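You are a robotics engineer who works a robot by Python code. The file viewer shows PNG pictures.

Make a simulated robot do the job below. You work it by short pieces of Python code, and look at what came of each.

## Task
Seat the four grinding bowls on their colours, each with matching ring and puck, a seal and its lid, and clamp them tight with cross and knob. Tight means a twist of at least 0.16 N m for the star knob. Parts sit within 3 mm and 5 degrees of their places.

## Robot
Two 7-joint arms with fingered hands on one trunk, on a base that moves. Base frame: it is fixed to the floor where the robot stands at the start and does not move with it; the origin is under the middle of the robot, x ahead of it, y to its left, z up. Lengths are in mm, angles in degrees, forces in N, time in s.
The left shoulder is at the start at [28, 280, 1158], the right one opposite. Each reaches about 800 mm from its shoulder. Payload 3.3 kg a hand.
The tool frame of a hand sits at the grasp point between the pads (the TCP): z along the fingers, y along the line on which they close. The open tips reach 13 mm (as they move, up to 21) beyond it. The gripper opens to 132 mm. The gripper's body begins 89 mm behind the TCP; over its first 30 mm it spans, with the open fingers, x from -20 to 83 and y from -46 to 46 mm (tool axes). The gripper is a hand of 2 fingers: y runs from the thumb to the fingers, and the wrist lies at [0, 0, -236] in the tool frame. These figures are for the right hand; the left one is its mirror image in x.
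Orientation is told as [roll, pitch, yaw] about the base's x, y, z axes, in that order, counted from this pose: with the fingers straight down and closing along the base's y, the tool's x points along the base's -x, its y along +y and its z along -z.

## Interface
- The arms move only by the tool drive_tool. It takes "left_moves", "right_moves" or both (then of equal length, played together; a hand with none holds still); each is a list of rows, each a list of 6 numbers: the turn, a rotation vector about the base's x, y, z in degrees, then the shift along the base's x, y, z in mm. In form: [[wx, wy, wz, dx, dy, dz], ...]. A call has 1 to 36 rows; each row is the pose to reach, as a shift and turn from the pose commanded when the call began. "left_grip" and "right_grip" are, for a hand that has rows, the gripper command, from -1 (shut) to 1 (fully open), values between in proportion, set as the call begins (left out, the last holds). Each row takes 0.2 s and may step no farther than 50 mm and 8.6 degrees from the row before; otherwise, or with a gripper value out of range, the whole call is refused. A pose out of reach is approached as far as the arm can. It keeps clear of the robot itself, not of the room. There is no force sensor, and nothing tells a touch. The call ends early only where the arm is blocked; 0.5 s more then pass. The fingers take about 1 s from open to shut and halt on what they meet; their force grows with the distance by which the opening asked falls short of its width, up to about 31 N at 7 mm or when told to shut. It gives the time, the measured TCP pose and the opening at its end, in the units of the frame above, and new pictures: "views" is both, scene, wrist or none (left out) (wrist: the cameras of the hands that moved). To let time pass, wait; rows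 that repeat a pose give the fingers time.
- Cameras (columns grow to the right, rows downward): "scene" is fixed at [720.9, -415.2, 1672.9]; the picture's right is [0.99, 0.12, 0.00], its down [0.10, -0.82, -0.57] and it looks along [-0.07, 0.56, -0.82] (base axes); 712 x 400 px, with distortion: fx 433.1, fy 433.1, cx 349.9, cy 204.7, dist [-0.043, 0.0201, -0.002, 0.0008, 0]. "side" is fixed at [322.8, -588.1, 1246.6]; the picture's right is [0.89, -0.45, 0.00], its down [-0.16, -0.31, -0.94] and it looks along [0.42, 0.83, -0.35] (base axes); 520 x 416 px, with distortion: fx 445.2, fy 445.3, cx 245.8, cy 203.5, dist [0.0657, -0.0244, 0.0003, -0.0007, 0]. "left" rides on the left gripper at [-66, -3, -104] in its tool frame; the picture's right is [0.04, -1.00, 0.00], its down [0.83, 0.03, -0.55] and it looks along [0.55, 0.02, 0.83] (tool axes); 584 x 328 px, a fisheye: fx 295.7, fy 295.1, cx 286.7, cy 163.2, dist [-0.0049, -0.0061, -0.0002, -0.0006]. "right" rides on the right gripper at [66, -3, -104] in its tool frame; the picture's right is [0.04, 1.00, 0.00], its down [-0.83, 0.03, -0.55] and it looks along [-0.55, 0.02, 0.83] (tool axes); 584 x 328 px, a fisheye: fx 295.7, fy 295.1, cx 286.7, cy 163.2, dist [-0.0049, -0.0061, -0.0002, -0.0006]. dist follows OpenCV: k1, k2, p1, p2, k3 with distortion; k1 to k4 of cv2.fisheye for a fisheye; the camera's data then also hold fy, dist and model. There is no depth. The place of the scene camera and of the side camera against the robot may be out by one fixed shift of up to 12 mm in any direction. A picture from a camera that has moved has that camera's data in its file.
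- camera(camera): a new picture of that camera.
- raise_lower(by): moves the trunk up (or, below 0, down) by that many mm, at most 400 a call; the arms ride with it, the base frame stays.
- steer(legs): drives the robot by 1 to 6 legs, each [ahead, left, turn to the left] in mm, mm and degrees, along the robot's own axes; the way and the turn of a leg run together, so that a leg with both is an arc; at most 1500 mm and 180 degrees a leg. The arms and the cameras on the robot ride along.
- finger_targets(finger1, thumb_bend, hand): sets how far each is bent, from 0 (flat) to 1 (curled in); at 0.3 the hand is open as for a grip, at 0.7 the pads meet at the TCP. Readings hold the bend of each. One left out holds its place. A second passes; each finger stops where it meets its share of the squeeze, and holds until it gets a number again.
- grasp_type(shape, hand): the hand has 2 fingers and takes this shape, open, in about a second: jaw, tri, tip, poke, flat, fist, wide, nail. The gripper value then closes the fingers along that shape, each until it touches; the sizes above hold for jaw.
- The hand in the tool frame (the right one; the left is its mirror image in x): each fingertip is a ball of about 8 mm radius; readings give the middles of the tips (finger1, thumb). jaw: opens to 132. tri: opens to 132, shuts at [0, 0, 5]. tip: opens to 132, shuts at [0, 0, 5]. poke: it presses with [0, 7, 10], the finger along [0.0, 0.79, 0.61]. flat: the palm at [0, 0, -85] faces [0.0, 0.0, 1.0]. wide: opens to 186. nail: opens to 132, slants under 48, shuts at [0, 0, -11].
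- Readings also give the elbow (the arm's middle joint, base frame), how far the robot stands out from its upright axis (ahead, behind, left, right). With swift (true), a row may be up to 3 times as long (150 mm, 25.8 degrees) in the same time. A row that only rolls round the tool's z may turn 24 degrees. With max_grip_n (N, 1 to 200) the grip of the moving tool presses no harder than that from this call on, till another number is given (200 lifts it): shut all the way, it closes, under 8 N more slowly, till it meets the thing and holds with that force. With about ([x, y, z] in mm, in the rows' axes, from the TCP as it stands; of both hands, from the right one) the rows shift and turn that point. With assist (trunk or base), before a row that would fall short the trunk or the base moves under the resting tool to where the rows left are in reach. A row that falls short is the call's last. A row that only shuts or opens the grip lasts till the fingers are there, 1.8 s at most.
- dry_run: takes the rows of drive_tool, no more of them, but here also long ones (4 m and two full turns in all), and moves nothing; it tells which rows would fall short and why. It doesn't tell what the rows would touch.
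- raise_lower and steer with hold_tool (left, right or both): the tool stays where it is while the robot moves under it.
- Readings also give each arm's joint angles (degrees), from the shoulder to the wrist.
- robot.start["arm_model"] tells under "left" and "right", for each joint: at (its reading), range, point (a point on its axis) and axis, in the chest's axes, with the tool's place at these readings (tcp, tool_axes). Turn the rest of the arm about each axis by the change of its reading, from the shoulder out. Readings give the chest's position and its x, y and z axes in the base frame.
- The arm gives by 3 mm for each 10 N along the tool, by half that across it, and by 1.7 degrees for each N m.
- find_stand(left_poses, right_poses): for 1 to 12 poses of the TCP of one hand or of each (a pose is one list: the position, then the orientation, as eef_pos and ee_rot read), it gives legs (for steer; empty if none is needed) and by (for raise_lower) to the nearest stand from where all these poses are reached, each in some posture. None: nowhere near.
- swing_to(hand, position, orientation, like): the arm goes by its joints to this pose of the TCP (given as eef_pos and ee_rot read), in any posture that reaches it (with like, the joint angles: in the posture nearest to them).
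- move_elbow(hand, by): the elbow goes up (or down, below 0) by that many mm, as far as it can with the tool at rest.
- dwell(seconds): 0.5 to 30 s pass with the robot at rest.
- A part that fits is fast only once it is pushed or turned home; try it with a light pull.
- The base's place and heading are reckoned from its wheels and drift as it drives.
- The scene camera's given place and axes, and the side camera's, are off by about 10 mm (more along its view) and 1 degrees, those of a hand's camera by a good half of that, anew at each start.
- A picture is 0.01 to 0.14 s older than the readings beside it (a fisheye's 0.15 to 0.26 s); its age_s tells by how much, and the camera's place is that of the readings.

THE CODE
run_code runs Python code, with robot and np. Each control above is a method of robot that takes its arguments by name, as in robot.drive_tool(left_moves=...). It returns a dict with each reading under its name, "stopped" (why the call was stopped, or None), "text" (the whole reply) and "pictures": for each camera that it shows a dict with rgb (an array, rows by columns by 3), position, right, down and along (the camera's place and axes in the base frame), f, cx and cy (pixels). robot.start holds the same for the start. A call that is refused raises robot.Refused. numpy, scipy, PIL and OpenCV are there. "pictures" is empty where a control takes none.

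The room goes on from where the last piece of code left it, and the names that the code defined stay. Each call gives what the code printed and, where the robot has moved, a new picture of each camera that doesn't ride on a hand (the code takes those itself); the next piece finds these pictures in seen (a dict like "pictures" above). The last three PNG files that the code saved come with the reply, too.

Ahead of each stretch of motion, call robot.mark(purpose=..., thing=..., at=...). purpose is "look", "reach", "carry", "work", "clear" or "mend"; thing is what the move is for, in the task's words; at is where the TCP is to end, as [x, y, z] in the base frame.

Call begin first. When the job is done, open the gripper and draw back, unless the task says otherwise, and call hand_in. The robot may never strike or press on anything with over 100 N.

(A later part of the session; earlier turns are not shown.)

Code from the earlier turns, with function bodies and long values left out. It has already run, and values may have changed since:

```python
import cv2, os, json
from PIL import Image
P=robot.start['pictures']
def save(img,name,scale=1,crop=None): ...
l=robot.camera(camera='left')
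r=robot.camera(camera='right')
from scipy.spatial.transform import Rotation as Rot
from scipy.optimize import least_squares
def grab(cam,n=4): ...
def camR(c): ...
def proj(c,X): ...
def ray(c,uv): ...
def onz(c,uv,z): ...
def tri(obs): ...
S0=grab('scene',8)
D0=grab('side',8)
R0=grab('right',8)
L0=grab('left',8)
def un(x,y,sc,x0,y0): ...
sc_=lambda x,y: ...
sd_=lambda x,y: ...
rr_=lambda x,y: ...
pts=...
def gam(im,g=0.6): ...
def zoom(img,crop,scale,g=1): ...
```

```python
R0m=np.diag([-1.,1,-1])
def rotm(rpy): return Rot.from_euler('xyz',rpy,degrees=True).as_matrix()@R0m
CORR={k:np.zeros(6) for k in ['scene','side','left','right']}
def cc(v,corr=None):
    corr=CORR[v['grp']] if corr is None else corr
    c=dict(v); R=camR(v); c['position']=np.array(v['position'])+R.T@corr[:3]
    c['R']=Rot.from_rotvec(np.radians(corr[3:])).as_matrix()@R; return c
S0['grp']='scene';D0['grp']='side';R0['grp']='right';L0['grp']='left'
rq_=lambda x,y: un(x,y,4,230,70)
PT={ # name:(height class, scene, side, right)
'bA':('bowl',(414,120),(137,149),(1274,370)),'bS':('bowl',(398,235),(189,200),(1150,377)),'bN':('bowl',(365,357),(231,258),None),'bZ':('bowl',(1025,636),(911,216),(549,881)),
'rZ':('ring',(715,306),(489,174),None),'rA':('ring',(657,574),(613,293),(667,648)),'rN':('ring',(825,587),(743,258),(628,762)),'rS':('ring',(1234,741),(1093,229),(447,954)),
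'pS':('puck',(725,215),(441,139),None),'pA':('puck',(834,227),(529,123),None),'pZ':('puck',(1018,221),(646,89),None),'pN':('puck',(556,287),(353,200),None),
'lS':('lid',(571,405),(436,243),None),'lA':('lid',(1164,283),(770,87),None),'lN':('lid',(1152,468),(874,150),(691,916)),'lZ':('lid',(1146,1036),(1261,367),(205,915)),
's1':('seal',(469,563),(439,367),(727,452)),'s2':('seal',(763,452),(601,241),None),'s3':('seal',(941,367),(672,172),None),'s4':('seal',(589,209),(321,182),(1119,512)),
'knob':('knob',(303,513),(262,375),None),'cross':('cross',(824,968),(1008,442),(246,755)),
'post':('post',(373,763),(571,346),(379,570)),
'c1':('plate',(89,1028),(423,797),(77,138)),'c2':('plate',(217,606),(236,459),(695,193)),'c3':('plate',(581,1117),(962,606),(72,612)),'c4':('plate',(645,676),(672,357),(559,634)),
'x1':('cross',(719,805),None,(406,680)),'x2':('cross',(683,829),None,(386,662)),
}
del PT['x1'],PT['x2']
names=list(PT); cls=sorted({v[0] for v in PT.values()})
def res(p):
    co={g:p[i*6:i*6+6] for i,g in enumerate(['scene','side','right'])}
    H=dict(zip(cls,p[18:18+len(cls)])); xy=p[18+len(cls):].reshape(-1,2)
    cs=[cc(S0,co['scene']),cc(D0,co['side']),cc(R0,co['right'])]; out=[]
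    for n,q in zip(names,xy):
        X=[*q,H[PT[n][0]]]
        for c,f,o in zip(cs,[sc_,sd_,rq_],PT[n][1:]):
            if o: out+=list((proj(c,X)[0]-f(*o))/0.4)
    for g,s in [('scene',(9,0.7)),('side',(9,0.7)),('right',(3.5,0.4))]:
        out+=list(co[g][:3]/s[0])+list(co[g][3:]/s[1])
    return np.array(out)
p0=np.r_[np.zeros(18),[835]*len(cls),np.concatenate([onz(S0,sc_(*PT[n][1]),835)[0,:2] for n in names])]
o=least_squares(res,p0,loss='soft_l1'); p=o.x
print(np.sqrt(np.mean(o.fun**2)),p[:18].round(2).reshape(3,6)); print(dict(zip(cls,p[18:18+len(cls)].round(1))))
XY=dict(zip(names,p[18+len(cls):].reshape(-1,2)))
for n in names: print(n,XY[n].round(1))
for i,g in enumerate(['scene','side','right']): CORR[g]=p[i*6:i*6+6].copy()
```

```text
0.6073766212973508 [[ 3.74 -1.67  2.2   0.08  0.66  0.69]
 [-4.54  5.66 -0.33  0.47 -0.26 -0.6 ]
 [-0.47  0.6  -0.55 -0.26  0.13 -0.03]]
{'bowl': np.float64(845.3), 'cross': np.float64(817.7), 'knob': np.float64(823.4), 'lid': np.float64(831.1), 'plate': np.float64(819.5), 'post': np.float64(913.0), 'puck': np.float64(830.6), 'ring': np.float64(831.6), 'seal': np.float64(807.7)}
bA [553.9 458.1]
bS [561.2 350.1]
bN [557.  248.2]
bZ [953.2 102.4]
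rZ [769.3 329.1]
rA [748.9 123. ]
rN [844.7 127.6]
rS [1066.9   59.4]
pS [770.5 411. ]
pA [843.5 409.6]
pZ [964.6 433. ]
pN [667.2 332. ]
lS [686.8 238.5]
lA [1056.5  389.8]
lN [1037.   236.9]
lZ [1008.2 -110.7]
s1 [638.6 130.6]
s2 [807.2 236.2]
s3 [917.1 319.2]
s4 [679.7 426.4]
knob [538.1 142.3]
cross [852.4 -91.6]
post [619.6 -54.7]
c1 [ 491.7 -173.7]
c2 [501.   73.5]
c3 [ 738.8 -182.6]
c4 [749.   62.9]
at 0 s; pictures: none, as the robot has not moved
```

```python
from scipy.ndimage import map_coordinates, gaussian_filter
def circ(x,y,z,r,th): return np.stack([x+r*np.cos(th),y+r*np.sin(th),np.full_like(th,z)],1)
def samp(img,uv):
    return np.stack([map_coordinates(img[...,k],[uv[...,1],uv[...,0]],order=1,mode='nearest') for k in range(3)],-1)
def fimg(v):
    if 'fi' not in v:
        up=v['rgb'].astype(np.float32); v['fi']=(255*(up/255)**0.7)
    return v['fi']
def find_edges(v,x,y,z,r,part='all',kind='edge',w=2.0,n=None,minq=6,corr=None):
    c=cc(v,corr); az=np.arctan2(c['position'][1]-y,c['position'][0]-x)
    th=np.linspace(0,2*np.pi,64,endpoint=False); uv=proj(c,circ(x,y,z,r,th)); L=np.linalg.norm(np.diff(uv,axis=0),axis=1).sum()
    n=n or int(np.clip(L/3,16,64)); th=np.linspace(-np.pi,np.pi,n,endpoint=False)
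    if part=='near': th=th[np.abs(th)<1.35]
    if part=='far': th=th[np.abs(th)>1.6]
    if isinstance(part,tuple): th=th[(np.abs(th)>=part[0])&(np.abs(th)<=part[1])]
    th=th+az
    uv=proj(c,circ(x,y,z,r,th)); t=proj(c,circ(x,y,z,r,th+1e-3))-uv; t/=np.linalg.norm(t,axis=1)[:,None]; nn=np.stack([t[:,1],-t[:,0]],1)
    H,W=v['rgb'].shape[:2]; ok=(uv[:,0]>3)&(uv[:,0]<W-4)&(uv[:,1]>3)&(uv[:,1]<H-4)
    if 'mask' in v: ok&=~v['mask'][np.clip(uv[:,1].round().astype(int),0,H-1),np.clip(uv[:,0].round().astype(int),0,W-1)]
    s=np.arange(-w-1,w+1.01,0.25)
    pr=np.mean([samp(fimg(v),uv[:,None,:]+nn[:,None,:]*s[None,:,None]+t[:,None,:]*a) for a in(-.7,0,.7)],0)
    if kind=='edge':
        g=np.linalg.norm(pr[:,4:]-pr[:,:-4],axis=2); ss=s[2:-2]
        k=g.argmax(1); q=g.max(1); ok&=(k>1)&(k<len(ss)-2)&(q>minq)
        wt=np.clip(g-0.6*q[:,None],0,None)*(np.abs(ss[None]-ss[k][:,None])<1.3); d=(wt*ss).sum(1)/np.maximum(wt.sum(1),1e-6)
    else:
        if kind=='red': g=pr[...,0]-(pr[...,1]+pr[...,2])/2
        g=g-g.min(1)[:,None]; q=g.max(1); wt=np.clip(g-0.35*q[:,None],0,None); d=(wt*s).sum(1)/np.maximum(wt.sum(1),1e-6)
        ok&=(q>30)&(g[:,0]<0.5*q)&(g[:,-1]<0.5*q)
    return th[ok],(uv+nn*d[:,None])[ok],nn[ok]
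def overlay(v,curves,crop,scale,name=None,g=0.7,pts=None):
    im=zoom(v['rgb'],crop,scale,g).copy(); c=cc(v); th=np.linspace(0,2*np.pi,73)
    tf=lambda uv:(((uv-np.array(crop[:2])+.5)*scale-.5)*8).round().astype(np.int32)
    for cu in curves:
        X=circ(*cu[:4],th) if np.ndim(cu[0])==0 else np.array(cu)
        cv2.polylines(im,[tf(proj(c,X))],False,(0,255,0),1,cv2.LINE_AA,3)
    if pts is not None:
        for q in tf(pts): cv2.circle(im,tuple(int(a) for a in q),12,(255,0,255),-1,cv2.LINE_AA,3)
    if name: Image.fromarray(im).save(name)
    return im
D=dict(zt=805.,bowl_z=845.3,bowl_R=46.,bowl_r=36.,ring_z=831.6,ring_R=30.,ring_r=21.,puck_z=830.6,puck_R=15.,lid_z=817.,lid_R=46.,lk_z=831.,lk_R=12.,seal_z=807.7,seal_R=41.,knob_z=823.4,knob_R=21.,plate_z=819.5,disc_R=43.,seat_R=55.,seat_z=822.)
for k,(a,b,c) in list(pts.items())[:4]:
    XY['d'+k[0].upper()]=onz(cc(S0),sc_(*a),822)[0,:2]
def curves_of(n,q,D):
    x,y=q; t=n[0]
    if n=='knob': return [(x,y,D['knob_z'],D['knob_R'],'far','edge')]
    if n in('cross','post') or t=='c': return []
    if t=='b': return [(x,y,D['bowl_z'],D['bowl_R'],'far','edge'),(x,y,D['bowl_z'],D['bowl_r'],'near','edge'),(x,y,D['zt'],D['bowl_R'],'near','edge')]
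    if t=='r': return [(x,y,D['ring_z'],D['ring_R'],'all','edge'),(x,y,D['ring_z'],D['ring_r'],'all','edge'),(x,y,D['zt'],D['ring_R'],'near','edge')]
    if t=='p': return [(x,y,D['puck_z'],D['puck_R'],'all','edge'),(x,y,D['zt'],D['puck_R'],'near','edge')]
    if t=='l': return [(x,y,D['lid_z'],D['lid_R'],'far','edge'),(x,y,D['lk_z'],D['lk_R'],'all','edge')]
    if t=='s': return [(x,y,D['seal_z'],D['seal_R'],'all','red')]
    if t=='d': return [(x,y,D['plate_z'],D['disc_R'],'all','edge'),(x,y,D['seat_z'],D['seat_R'],'all','edge')]
allc=lambda:[c for n in XY for c in curves_of(n,XY[n],D)]
overlay(S0,allc(),(245,90,565,370),5,'a.png'); overlay(D0,allc(),(110,175,500,380),4,'b.png'); overlay(R0,allc(),(240,100,570,320),4.5,'c.png')
```

```text
at 0 s; pictures: a.png, b.png, c.png
```

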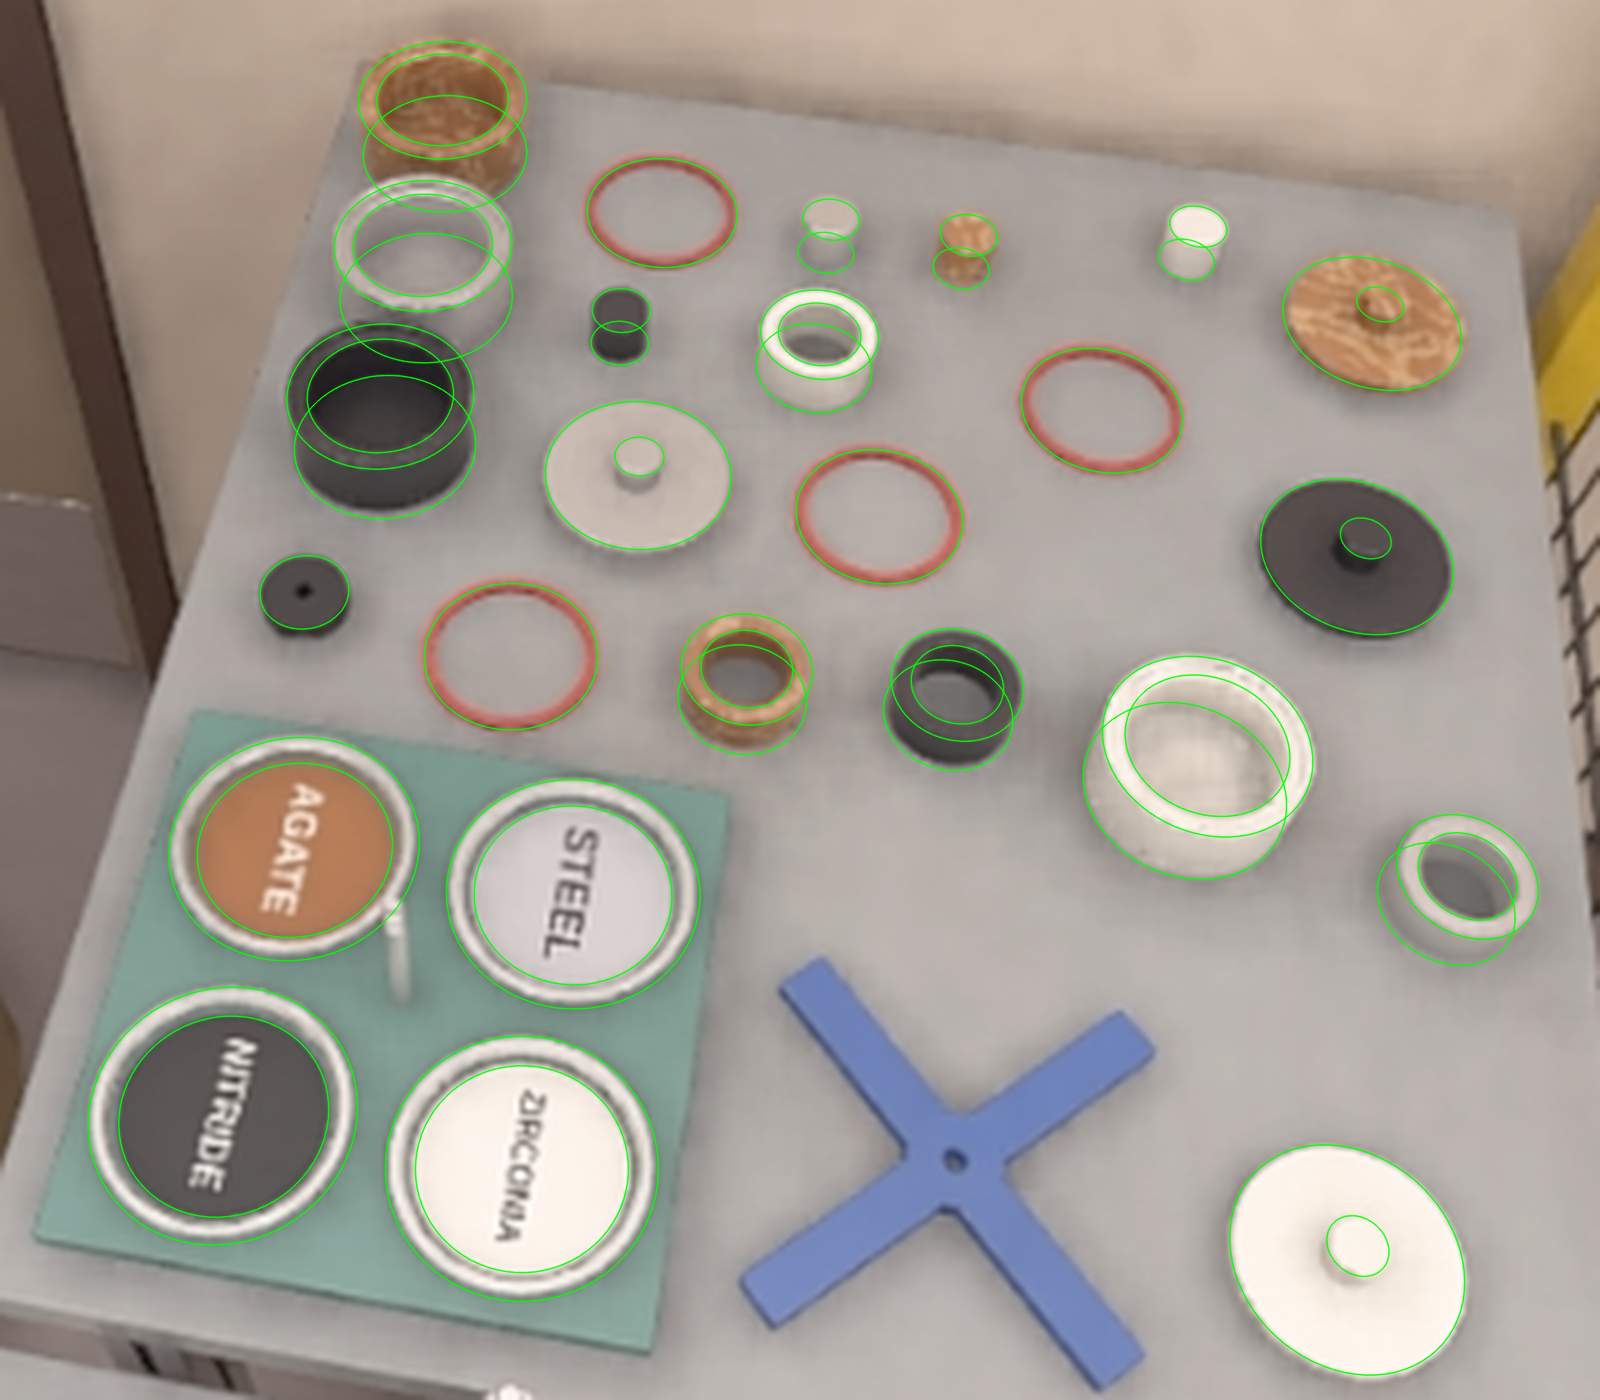

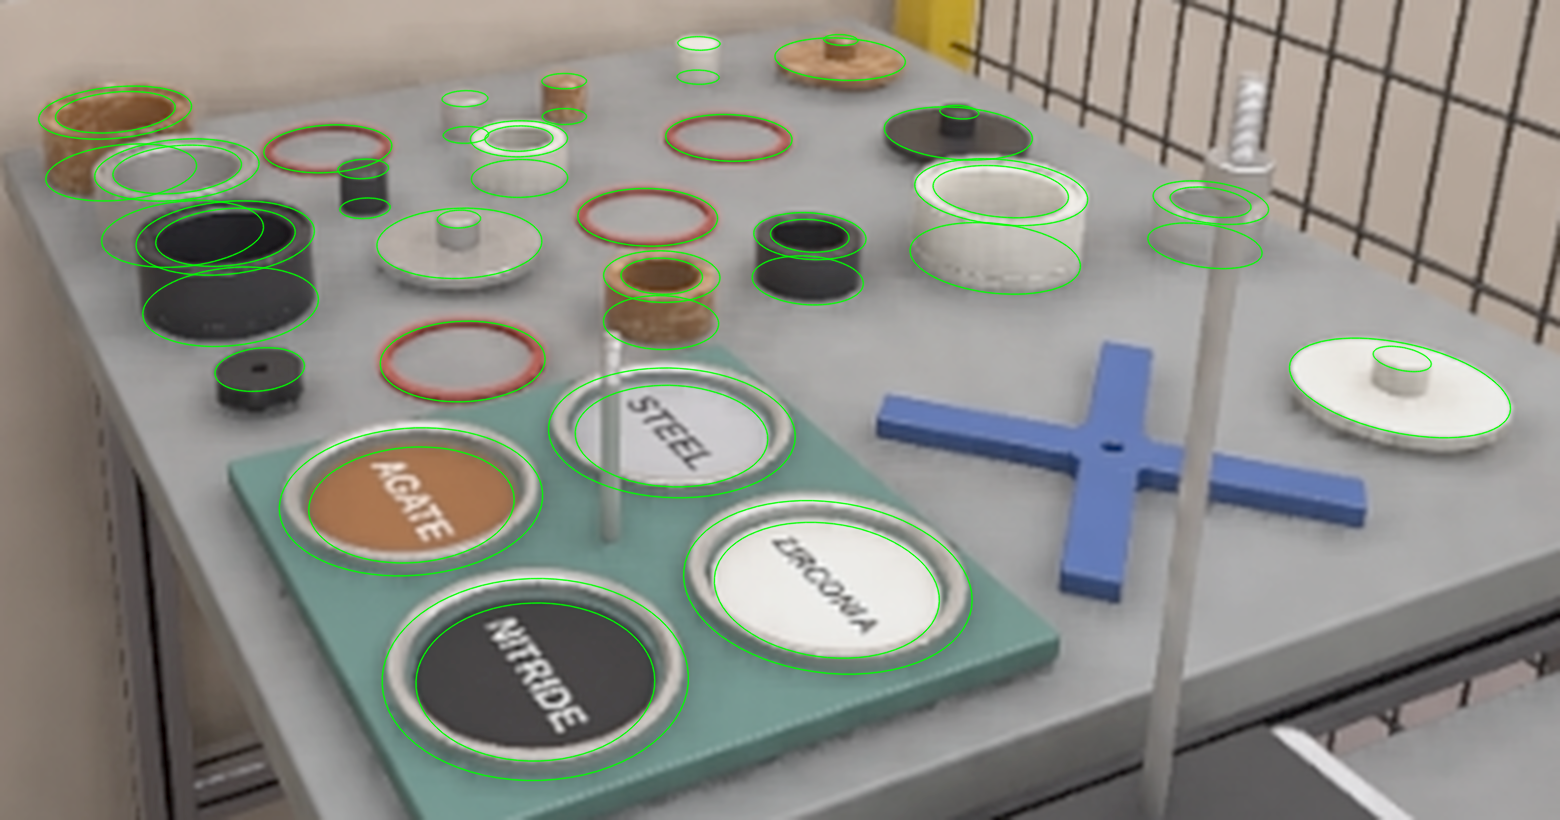

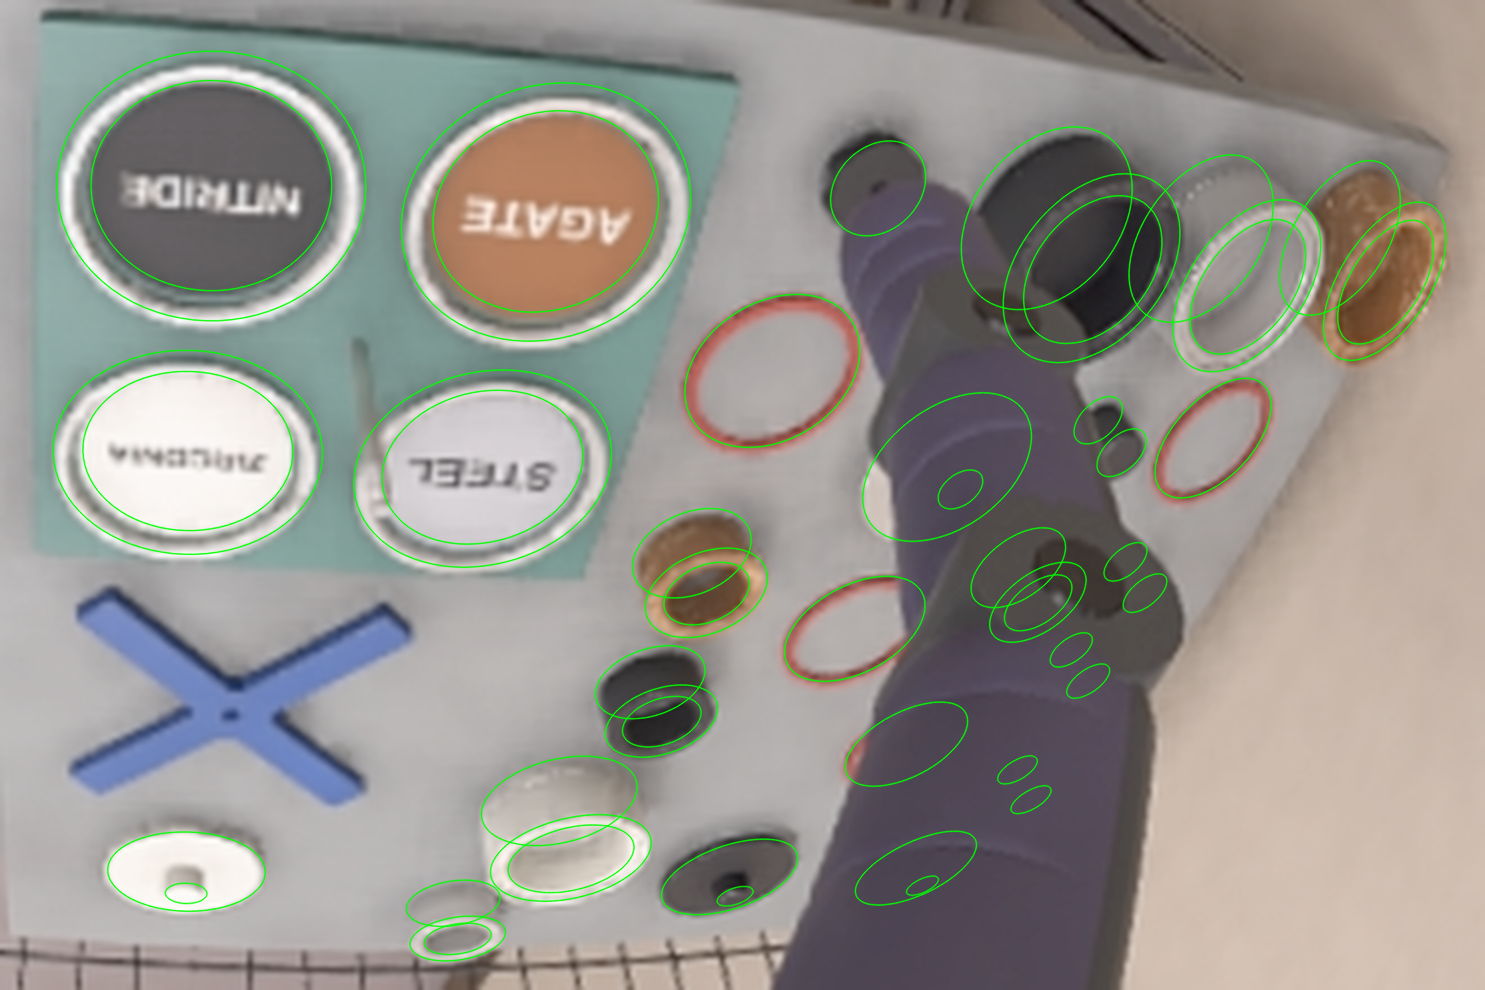

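```python
_fe=find_edges
def find_ridge(v,x,y,z,r,w=3.0):
    c=cc(v); th=np.linspace(-np.pi,np.pi,60,endpoint=False)
    uv=proj(c,circ(x,y,z,r,th)); t=proj(c,circ(x,y,z,r,th+1e-3))-uv; t/=np.linalg.norm(t,axis=1)[:,None]; nn=np.stack([t[:,1],-t[:,0]],1)
    H,W=v['rgb'].shape[:2]; ok=(uv[:,0]>5)&(uv[:,0]<W-6)&(uv[:,1]>5)&(uv[:,1]<H-6)
    if 'mask' in v: ok&=~v['mask'][np.clip(uv[:,1].round().astype(int),0,H-1),np.clip(uv[:,0].round().astype(int),0,W-1)]
    s=np.arange(-w,w+.01,0.25); pr=samp(fimg(v),uv[:,None,:]+nn[:,None,:]*s[None,:,None]); g=pr[...,0]
    base=np.maximum(g[:,0],g[:,-1]); q=g.max(1)-base; wt=np.clip(g-(base+0.2*q)[:,None],0,None); d=(wt*s).sum(1)/np.maximum(wt.sum(1),1e-6); ok&=q>25
    return th[ok],(uv+nn*d[:,None])[ok],nn[ok]
PAR=dict(D); PAR.update(seat_z=826.,seat_R=51.5,seal_R=40.,disc_z=820.)
for n,q in XY.items(): PAR[n+'x'],PAR[n+'y']=q
def spec(n):
    t=n[0]
    if n.startswith('knob'): return [('knob_z','knob_R','far','edge')]
    if t=='b': return [('bowl_z','bowl_R','far','edge'),('bowl_z','bowl_r','near','edge'),('zt','bowl_R','near','edge')]
    if t=='r': return [('ring_z','ring_R','far','edge'),('ring_z','ring_r','all','edge'),('zt','ring_R','near','edge')]
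    if t=='p' and n!='post': return [('puck_z','puck_R','all','edge'),('zt','puck_R','near','edge')]
    if t=='l': return [('lid_z','lid_R','far','edge'),('lk_z','lk_R','all','edge')]
    if t=='s': return [('seal_z','seal_R','all','red')]
    if t=='d': return [('disc_z','disc_R','far','edge'),('seat_z','seat_R','all','ridge')]
    return []
def collect(v,objs,w=2.0,specf=None):
    out=[]
    for n in objs:
        for zn,rn,part,kind in (specf or spec)(n):
            a=(PAR[n+'x'],PAR[n+'y'],PAR[zn],PAR[rn])
            dist=np.linalg.norm(np.array(a[:3])-v['position']); pxmm=v['f']/dist
            if kind=='ridge': th,uv,nn=find_ridge(v,*a,w=max(3,6*pxmm))
            else: th,uv,nn=find_edges(v,*a,part,kind,w=(max(w+1,4.5*pxmm) if kind=='red' else w))
            if len(th)>=4: out.append((n+'x',n+'y',zn,rn,th,uv,nn))
    v['obs']=out; return out
PRI={'scene':(9,0.7),'side':(9,0.7),'left':(3.5,0.4),'right':(3.5,0.4)}
def BA(views,free=None,groups=None,extra=None,verbose=True,vsig=(0.4,0.08),sig=0.35):
    keys=sorted({k for v in views for o in v['obs'] for k in o[:4]}) if free is None else list(free)
    groups=sorted({v['grp'] for v in views}) if groups is None else groups
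    hv=[v for v in views if v['grp'] in('left','right')] if vsig else []
    x0=np.r_[[PAR[k] for k in keys],np.concatenate([CORR[g] for g in groups]) if groups else [],np.zeros(6*len(hv))]
    nk=len(keys); ng=6*len(groups)
    for v in views:
        v['_th']=np.concatenate([o[4] for o in v['obs']]); v['_uv']=np.vstack([o[5] for o in v['obs']]); v['_nn']=np.vstack([o[6] for o in v['obs']]); v['_n']=[len(o[4]) for o in v['obs']]
    def f(x,split=False):
        Q=dict(PAR); Q.update(zip(keys,x[:nk])); C=dict(CORR); C.update({g:x[nk+6*i:nk+6*i+6] for i,g in enumerate(groups)})
        E={id(v):x[nk+ng+6*i:nk+ng+6*i+6] for i,v in enumerate(hv)}; out=[]
        for v in views:
            A=np.repeat(np.array([[Q[k] for k in o[:4]] for o in v['obs']]),v['_n'],0); th=v['_th']
            X=np.stack([A[:,0]+A[:,3]*np.cos(th),A[:,1]+A[:,3]*np.sin(th),A[:,2]],1)
            e=((proj(cc(v,C[v['grp']]+E.get(id(v),0)),X)-v['_uv'])*v['_nn']).sum(1)
            if split: out.append(e); continue
            e=e/sig; out.append(0.35*np.sign(e)*np.sqrt(np.log1p(e*e)))
        if split: return out
        for g in groups: out+= [C[g][:3]/PRI[g][0],C[g][3:]/PRI[g][1]]
        for e in E.values(): out+=[e[:3]/vsig[0],e[3:]/vsig[1]]
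        out.append((x[:nk]-x0[:nk])/30)
        if extra: out.append(np.atleast_1d(extra(Q,C)))
        return np.concatenate(out)
    o=least_squares(f,x0,x_scale='jac',max_nfev=25); x=o.x
    sd=np.sqrt(np.diag(np.linalg.inv(o.jac.T@o.jac)))
    PAR.update(zip(keys,x[:nk]))
    for i,g in enumerate(groups): CORR[g]=x[nk+6*i:nk+6*i+6].copy()
    if verbose:
        print('med err',[round(float(np.median(np.abs(e))),2) for e in f(x,True)])
        for i,g in enumerate(groups): print(g,CORR[g].round(2),sd[nk+6*i:nk+6*i+6].round(2))
    return dict(zip(keys,sd[:nk]))
def fmask(v,polys=()):
    im=v['rgb'].astype(int); m=((im[...,2]>im[...,1]+10)&(im[...,0]>im[...,1]+1)&(im.max(2)<130)).astype(np.uint8)
    m=cv2.morphologyEx(m,cv2.MORPH_OPEN,np.ones((3,3),np.uint8))
    for p in polys: cv2.fillPoly(m,[np.array(p,np.int32)],1)
    v['mask']=cv2.dilate(m,np.ones((9,9),np.uint8))>0
FPOLY=[[(424,150),(432,138),(452,138),(462,158),(482,168),(484,195),(504,235),(500,328),(405,328),(440,240),(432,195),(434,175)],[(136,140),(126,126),(104,126),(92,148),(76,160),(74,190),(52,215),(62,328),(152,328),(128,250),(126,180)]]
fmask(R0,FPOLY)
objs=[n for n in XY if spec(n)]
VIEWS=[S0,D0,R0]
for it in range(3):
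    for v in VIEWS: collect(v,objs)
    sd=BA(VIEWS,verbose=it==2)
def show(sd=None):
    print({k:round(float(v),1) for k,v in PAR.items() if '_' in k or k=='zt'})
    print({k[:-1]:(round(float(PAR[k]),1),round(float(PAR[k[:-1]+'y']),1)) for k in PAR if k[-1]=='x' and k[:-1]+'y' in PAR})
show(); print({k:round(v,1) for k,v in sd.items() if '_' in k or k in('zt','dAx','dAy')})
def curves(objs): return [(PAR[n+'x'],PAR[n+'y'],PAR[zn],PAR[rn]) for n in objs for zn,rn,_,_ in spec(n)]
overlay(D0,curves(objs),(110,175,500,380),4,'b.png'); overlay(R0,curves(objs),(240,100,570,320),4.5,'c.png')
```

```text
med err [0.1, 0.17, 0.13]
right [-0.25  1.24 -0.47 -0.08 -0.01 -0.03] [2.83 2.95 2.95 0.15 0.2  0.23]
scene [-1.74 -1.08  1.39 -0.06  0.15  0.84] [4.89 4.43 5.09 0.22 0.26 0.24]
side [-3.5   6.91 -0.33  0.19 -0.34 -0.52] [3.74 3.42 4.48 0.1  0.26 0.13]
{'zt': 809.3, 'bowl_z': 848.5, 'bowl_R': 45.7, 'bowl_r': 37.9, 'ring_z': 834.7, 'ring_R': 28.8, 'ring_r': 20.6, 'puck_z': 833.7, 'puck_R': 14.7, 'lid_z': 819.8, 'lid_R': 45.8, 'lk_z': 834.9, 'lk_R': 11.4, 'seal_z': 810.6, 'seal_R': 38.5, 'knob_z': 825.1, 'knob_R': 20.3, 'plate_z': 819.5, 'disc_R': 44.0, 'seat_R': 50.0, 'seat_z': 828.2, 'disc_z': 822.5}
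{'bA': (557.5, 461.1), 'bS': (563.7, 354.9), 'bN': (559.9, 251.6), 'bZ': (957.3, 104.7), 'rZ': (773.3, 331.8), 'rA': (751.5, 124.5), 'rN': (848.2, 129.4), 'rS': (1071.1, 60.5), 'pS': (774.6, 415.2), 'pA': (847.0, 412.6), 'pZ': (969.5, 436.7), 'pN': (670.5, 333.3), 'lS': (689.6, 239.3), 'lA': (1064.3, 395.3), 'lN': (1041.2, 239.2), 'lZ': (1011.9, -110.3), 's1': (641.6, 132.4), 's2': (810.6, 238.6), 's3': (921.4, 322.7), 's4': (683.2, 429.3), 'knob': (541.1, 144.6), 'cross': (852.4, -91.6), 'post': (619.6, -54.7), 'c1': (491.7, -173.7), 'c2': (501.0, 73.5), 'c3': (738.8, -182.6), 'c4': (749.0, 62.9), 'dA': (563.1, 11.0), 'dS': (686.6, 5.5), 'dN': (557.8, -113.0), 'dZ': (681.4, -118.1)}
{'bowl_R': np.float64(0.5), 'bowl_r': np.float64(0.7), 'bowl_z': np.float64(4.4), 'dAx': np.float64(3.0), 'dAy': np.float64(3.1), 'disc_R': np.float64(0.6), 'disc_z': np.float64(4.5), 'knob_R': np.float64(1.3), 'knob_z': np.float64(4.8), 'lid_R': np.float64(0.6), 'lid_z': np.float64(4.5), 'lk_R': np.float64(0.4), 'lk_z': np.float64(4.5), 'puck_R': np.float64(0.4), 'puck_z': np.float64(4.5), 'ring_R': np.float64(0.4), 'ring_r': np.float64(0.3), 'ring_z': np.float64(4.4), 'seal_R': np.float64(0.4), 'seal_z': np.float64(4.6), 'seat_R': np.float64(0.4), 'seat_z': np.float64(4.4), 'zt': np.float64(4.6)}
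at 0 s; pictures: b.png, c.png
```

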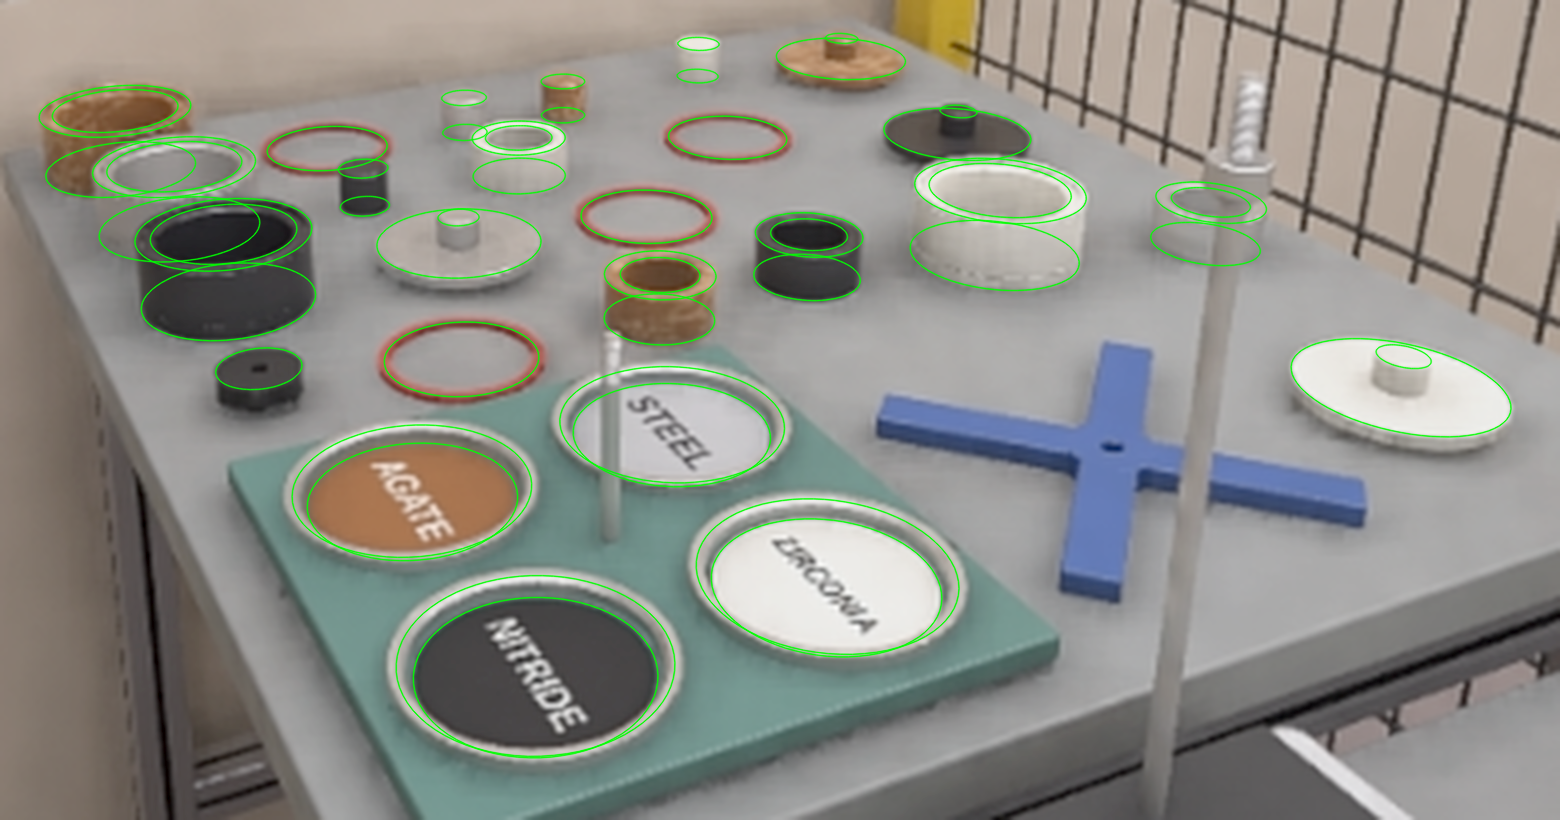

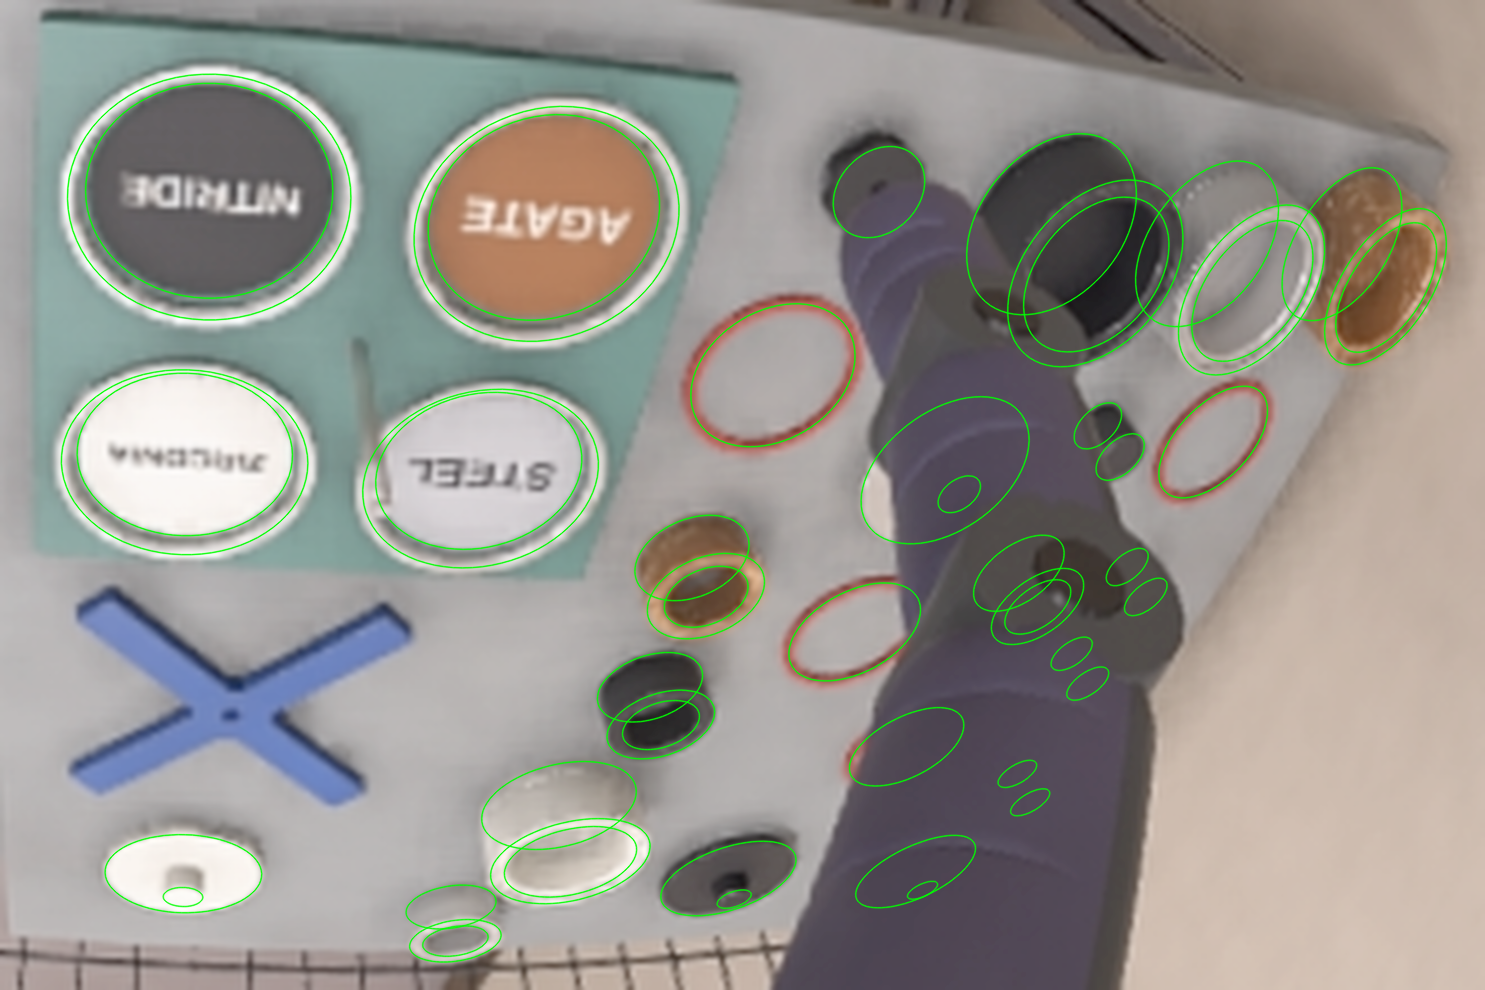

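```python
for h in ['left','right']:
  for p in [[560,252,840],[620,-55,900],[850,130,830],[1070,60,830],[1064,395,830],[1012,-110,830]]:
    for yaw in ([180,90,0] if h=='left' else [0]):
        r=robot.find_stand(**{h+'_poses':[p+[0,0,yaw]]})
        print(h,p,yaw,{k:v for k,v in r.items() if k in('legs','by')} if r else r)
print(r['text'])
r=robot.dry_run(left_moves=[[0,0,0,118,-79,-264]]); print(r['text'])
r=robot.dry_run(left_moves=[[0,0,0,400,-79,-264]]); print(r['text'])
Image.fromarray(zoom(S0['rgb'],(0,0,300,400),3.5,0.8)).save('a.png'); Image.fromarray(zoom(L0['rgb'],(260,0,584,328),4,0.8)).save('b.png')
```

```text
left [560, 252, 840] 180 {'legs': [[75.0, 0.0, 0.0]], 'by': -100.0}
left [560, 252, 840] 90 {'legs': [[75.0, 0.0, 0.0]], 'by': -100.0}
left [560, 252, 840] 0 {'legs': [[75.0, 0.0, 0.0]], 'by': -100.0}
left [620, -55, 900] 180 {'legs': [[150.0, -75.0, 0.0], [0.0, 0.0, -15.0]], 'by': 0.0}
left [620, -55, 900] 90 {'legs': [[150.0, -75.0, 0.0], [0.0, 0.0, -15.0]], 'by': 0.0}
left [620, -55, 900] 0 {'legs': [[150.0, -75.0, 0.0], [0.0, 0.0, -15.0]], 'by': 0.0}
left [850, 130, 830] 180 {'legs': [[300.0, 75.0, 0.0], [0.0, 0.0, -30.0]], 'by': 0.0}
left [850, 130, 830] 90 {'legs': [[300.0, 75.0, 0.0], [0.0, 0.0, -30.0]], 'by': 0.0}
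left [850, 130, 830] 0 {'legs': [[300.0, 75.0, 0.0], [0.0, 0.0, -30.0]], 'by': 0.0}
left [1070, 60, 830] 180 {'legs': [[375.0, 150.0, 0.0], [0.0, 0.0, -90.0]], 'by': -100.0}
left [1070, 60, 830] 90 {'legs': [[375.0, 150.0, 0.0], [0.0, 0.0, -90.0]], 'by': -100.0}
left [1070, 60, 830] 0 {'legs': [[375.0, 150.0, 0.0], [0.0, 0.0, -90.0]], 'by': -100.0}
left [1064, 395, 830] 180 {'legs': [[375.0, 150.0, 0.0], [0.0, 0.0, -60.0]], 'by': -100.0}
left [1064, 395, 830] 90 {'legs': [[375.0, 150.0, 0.0], [0.0, 0.0, -60.0]], 'by': -100.0}
left [1064, 395, 830] 0 {'legs': [[375.0, 150.0, 0.0], [0.0, 0.0, -60.0]], 'by': -100.0}
left [1012, -110, 830] 180 {'legs': [[300.0, 75.0, 0.0], [0.0, 0.0, -90.0]], 'by': -100.0}
left [1012, -110, 830] 90 {'legs': [[300.0, 75.0, 0.0], [0.0, 0.0, -90.0]], 'by': -100.0}
left [1012, -110, 830] 0 {'legs': [[300.0, 75.0, 0.0], [0.0, 0.0, -90.0]], 'by': -100.0}
right [560, 252, 840] 0 {'legs': [[150.0, 225.0, 0.0], [0.0, 0.0, 15.0]], 'by': 0.0}
right [620, -55, 900] 0 {'legs': [[150.0, 150.0, 0.0]], 'by': 0.0}
right [850, 130, 830] 0 {'legs': [[300.0, 150.0, 0.0], [0.0, 0.0, 30.0]], 'by': 0.0}
right [1070, 60, 830] 0 {'legs': [[375.0, 150.0, 0.0], [0.0, 0.0, 60.0]], 'by': -100.0}
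right [1064, 395, 830] 0 {'legs': [[375.0, 225.0, 0.0], [0.0, 0.0, 90.0]], 'by': -100.0}
right [1012, -110, 830] 0 {'legs': [[375.0, 150.0, 0.0], [0.0, 0.0, 30.0]], 'by': -100.0}
legs: [[375.0, 150.0, 0.0], [0.0, 0.0, 30.0]]
by: -100.0
left hand would fall short: row 1 (row 1: joint 3 at its end (1 is at the shoulder); short by 26.0 mm and 0.0 degrees; another posture of the arm reaches the last pose; with assist the robot looks for a place from which the rows are in reach)
left fingertips at the last pose, as now bent (base frame): [[558.0, 325.0, 836.0], [558.0, 176.0, 836.0]]
left hand would fall short: row 1 (row 1: joint 3, 5 at its end (1 is at the shoulder); short by 448.0 mm and 0.0 degrees; no clear posture reaches the last pose from here; it does with the base 300.0 mm ahead and 0.0 to the left; with assist the robot looks for a place from which the rows are in reach)
left fingertips at the last pose, as now bent (base frame): [[840.0, 325.0, 836.0], [840.0, 176.0, 836.0]]
at 0 s; pictures: scene, side, a.png, b.png
```

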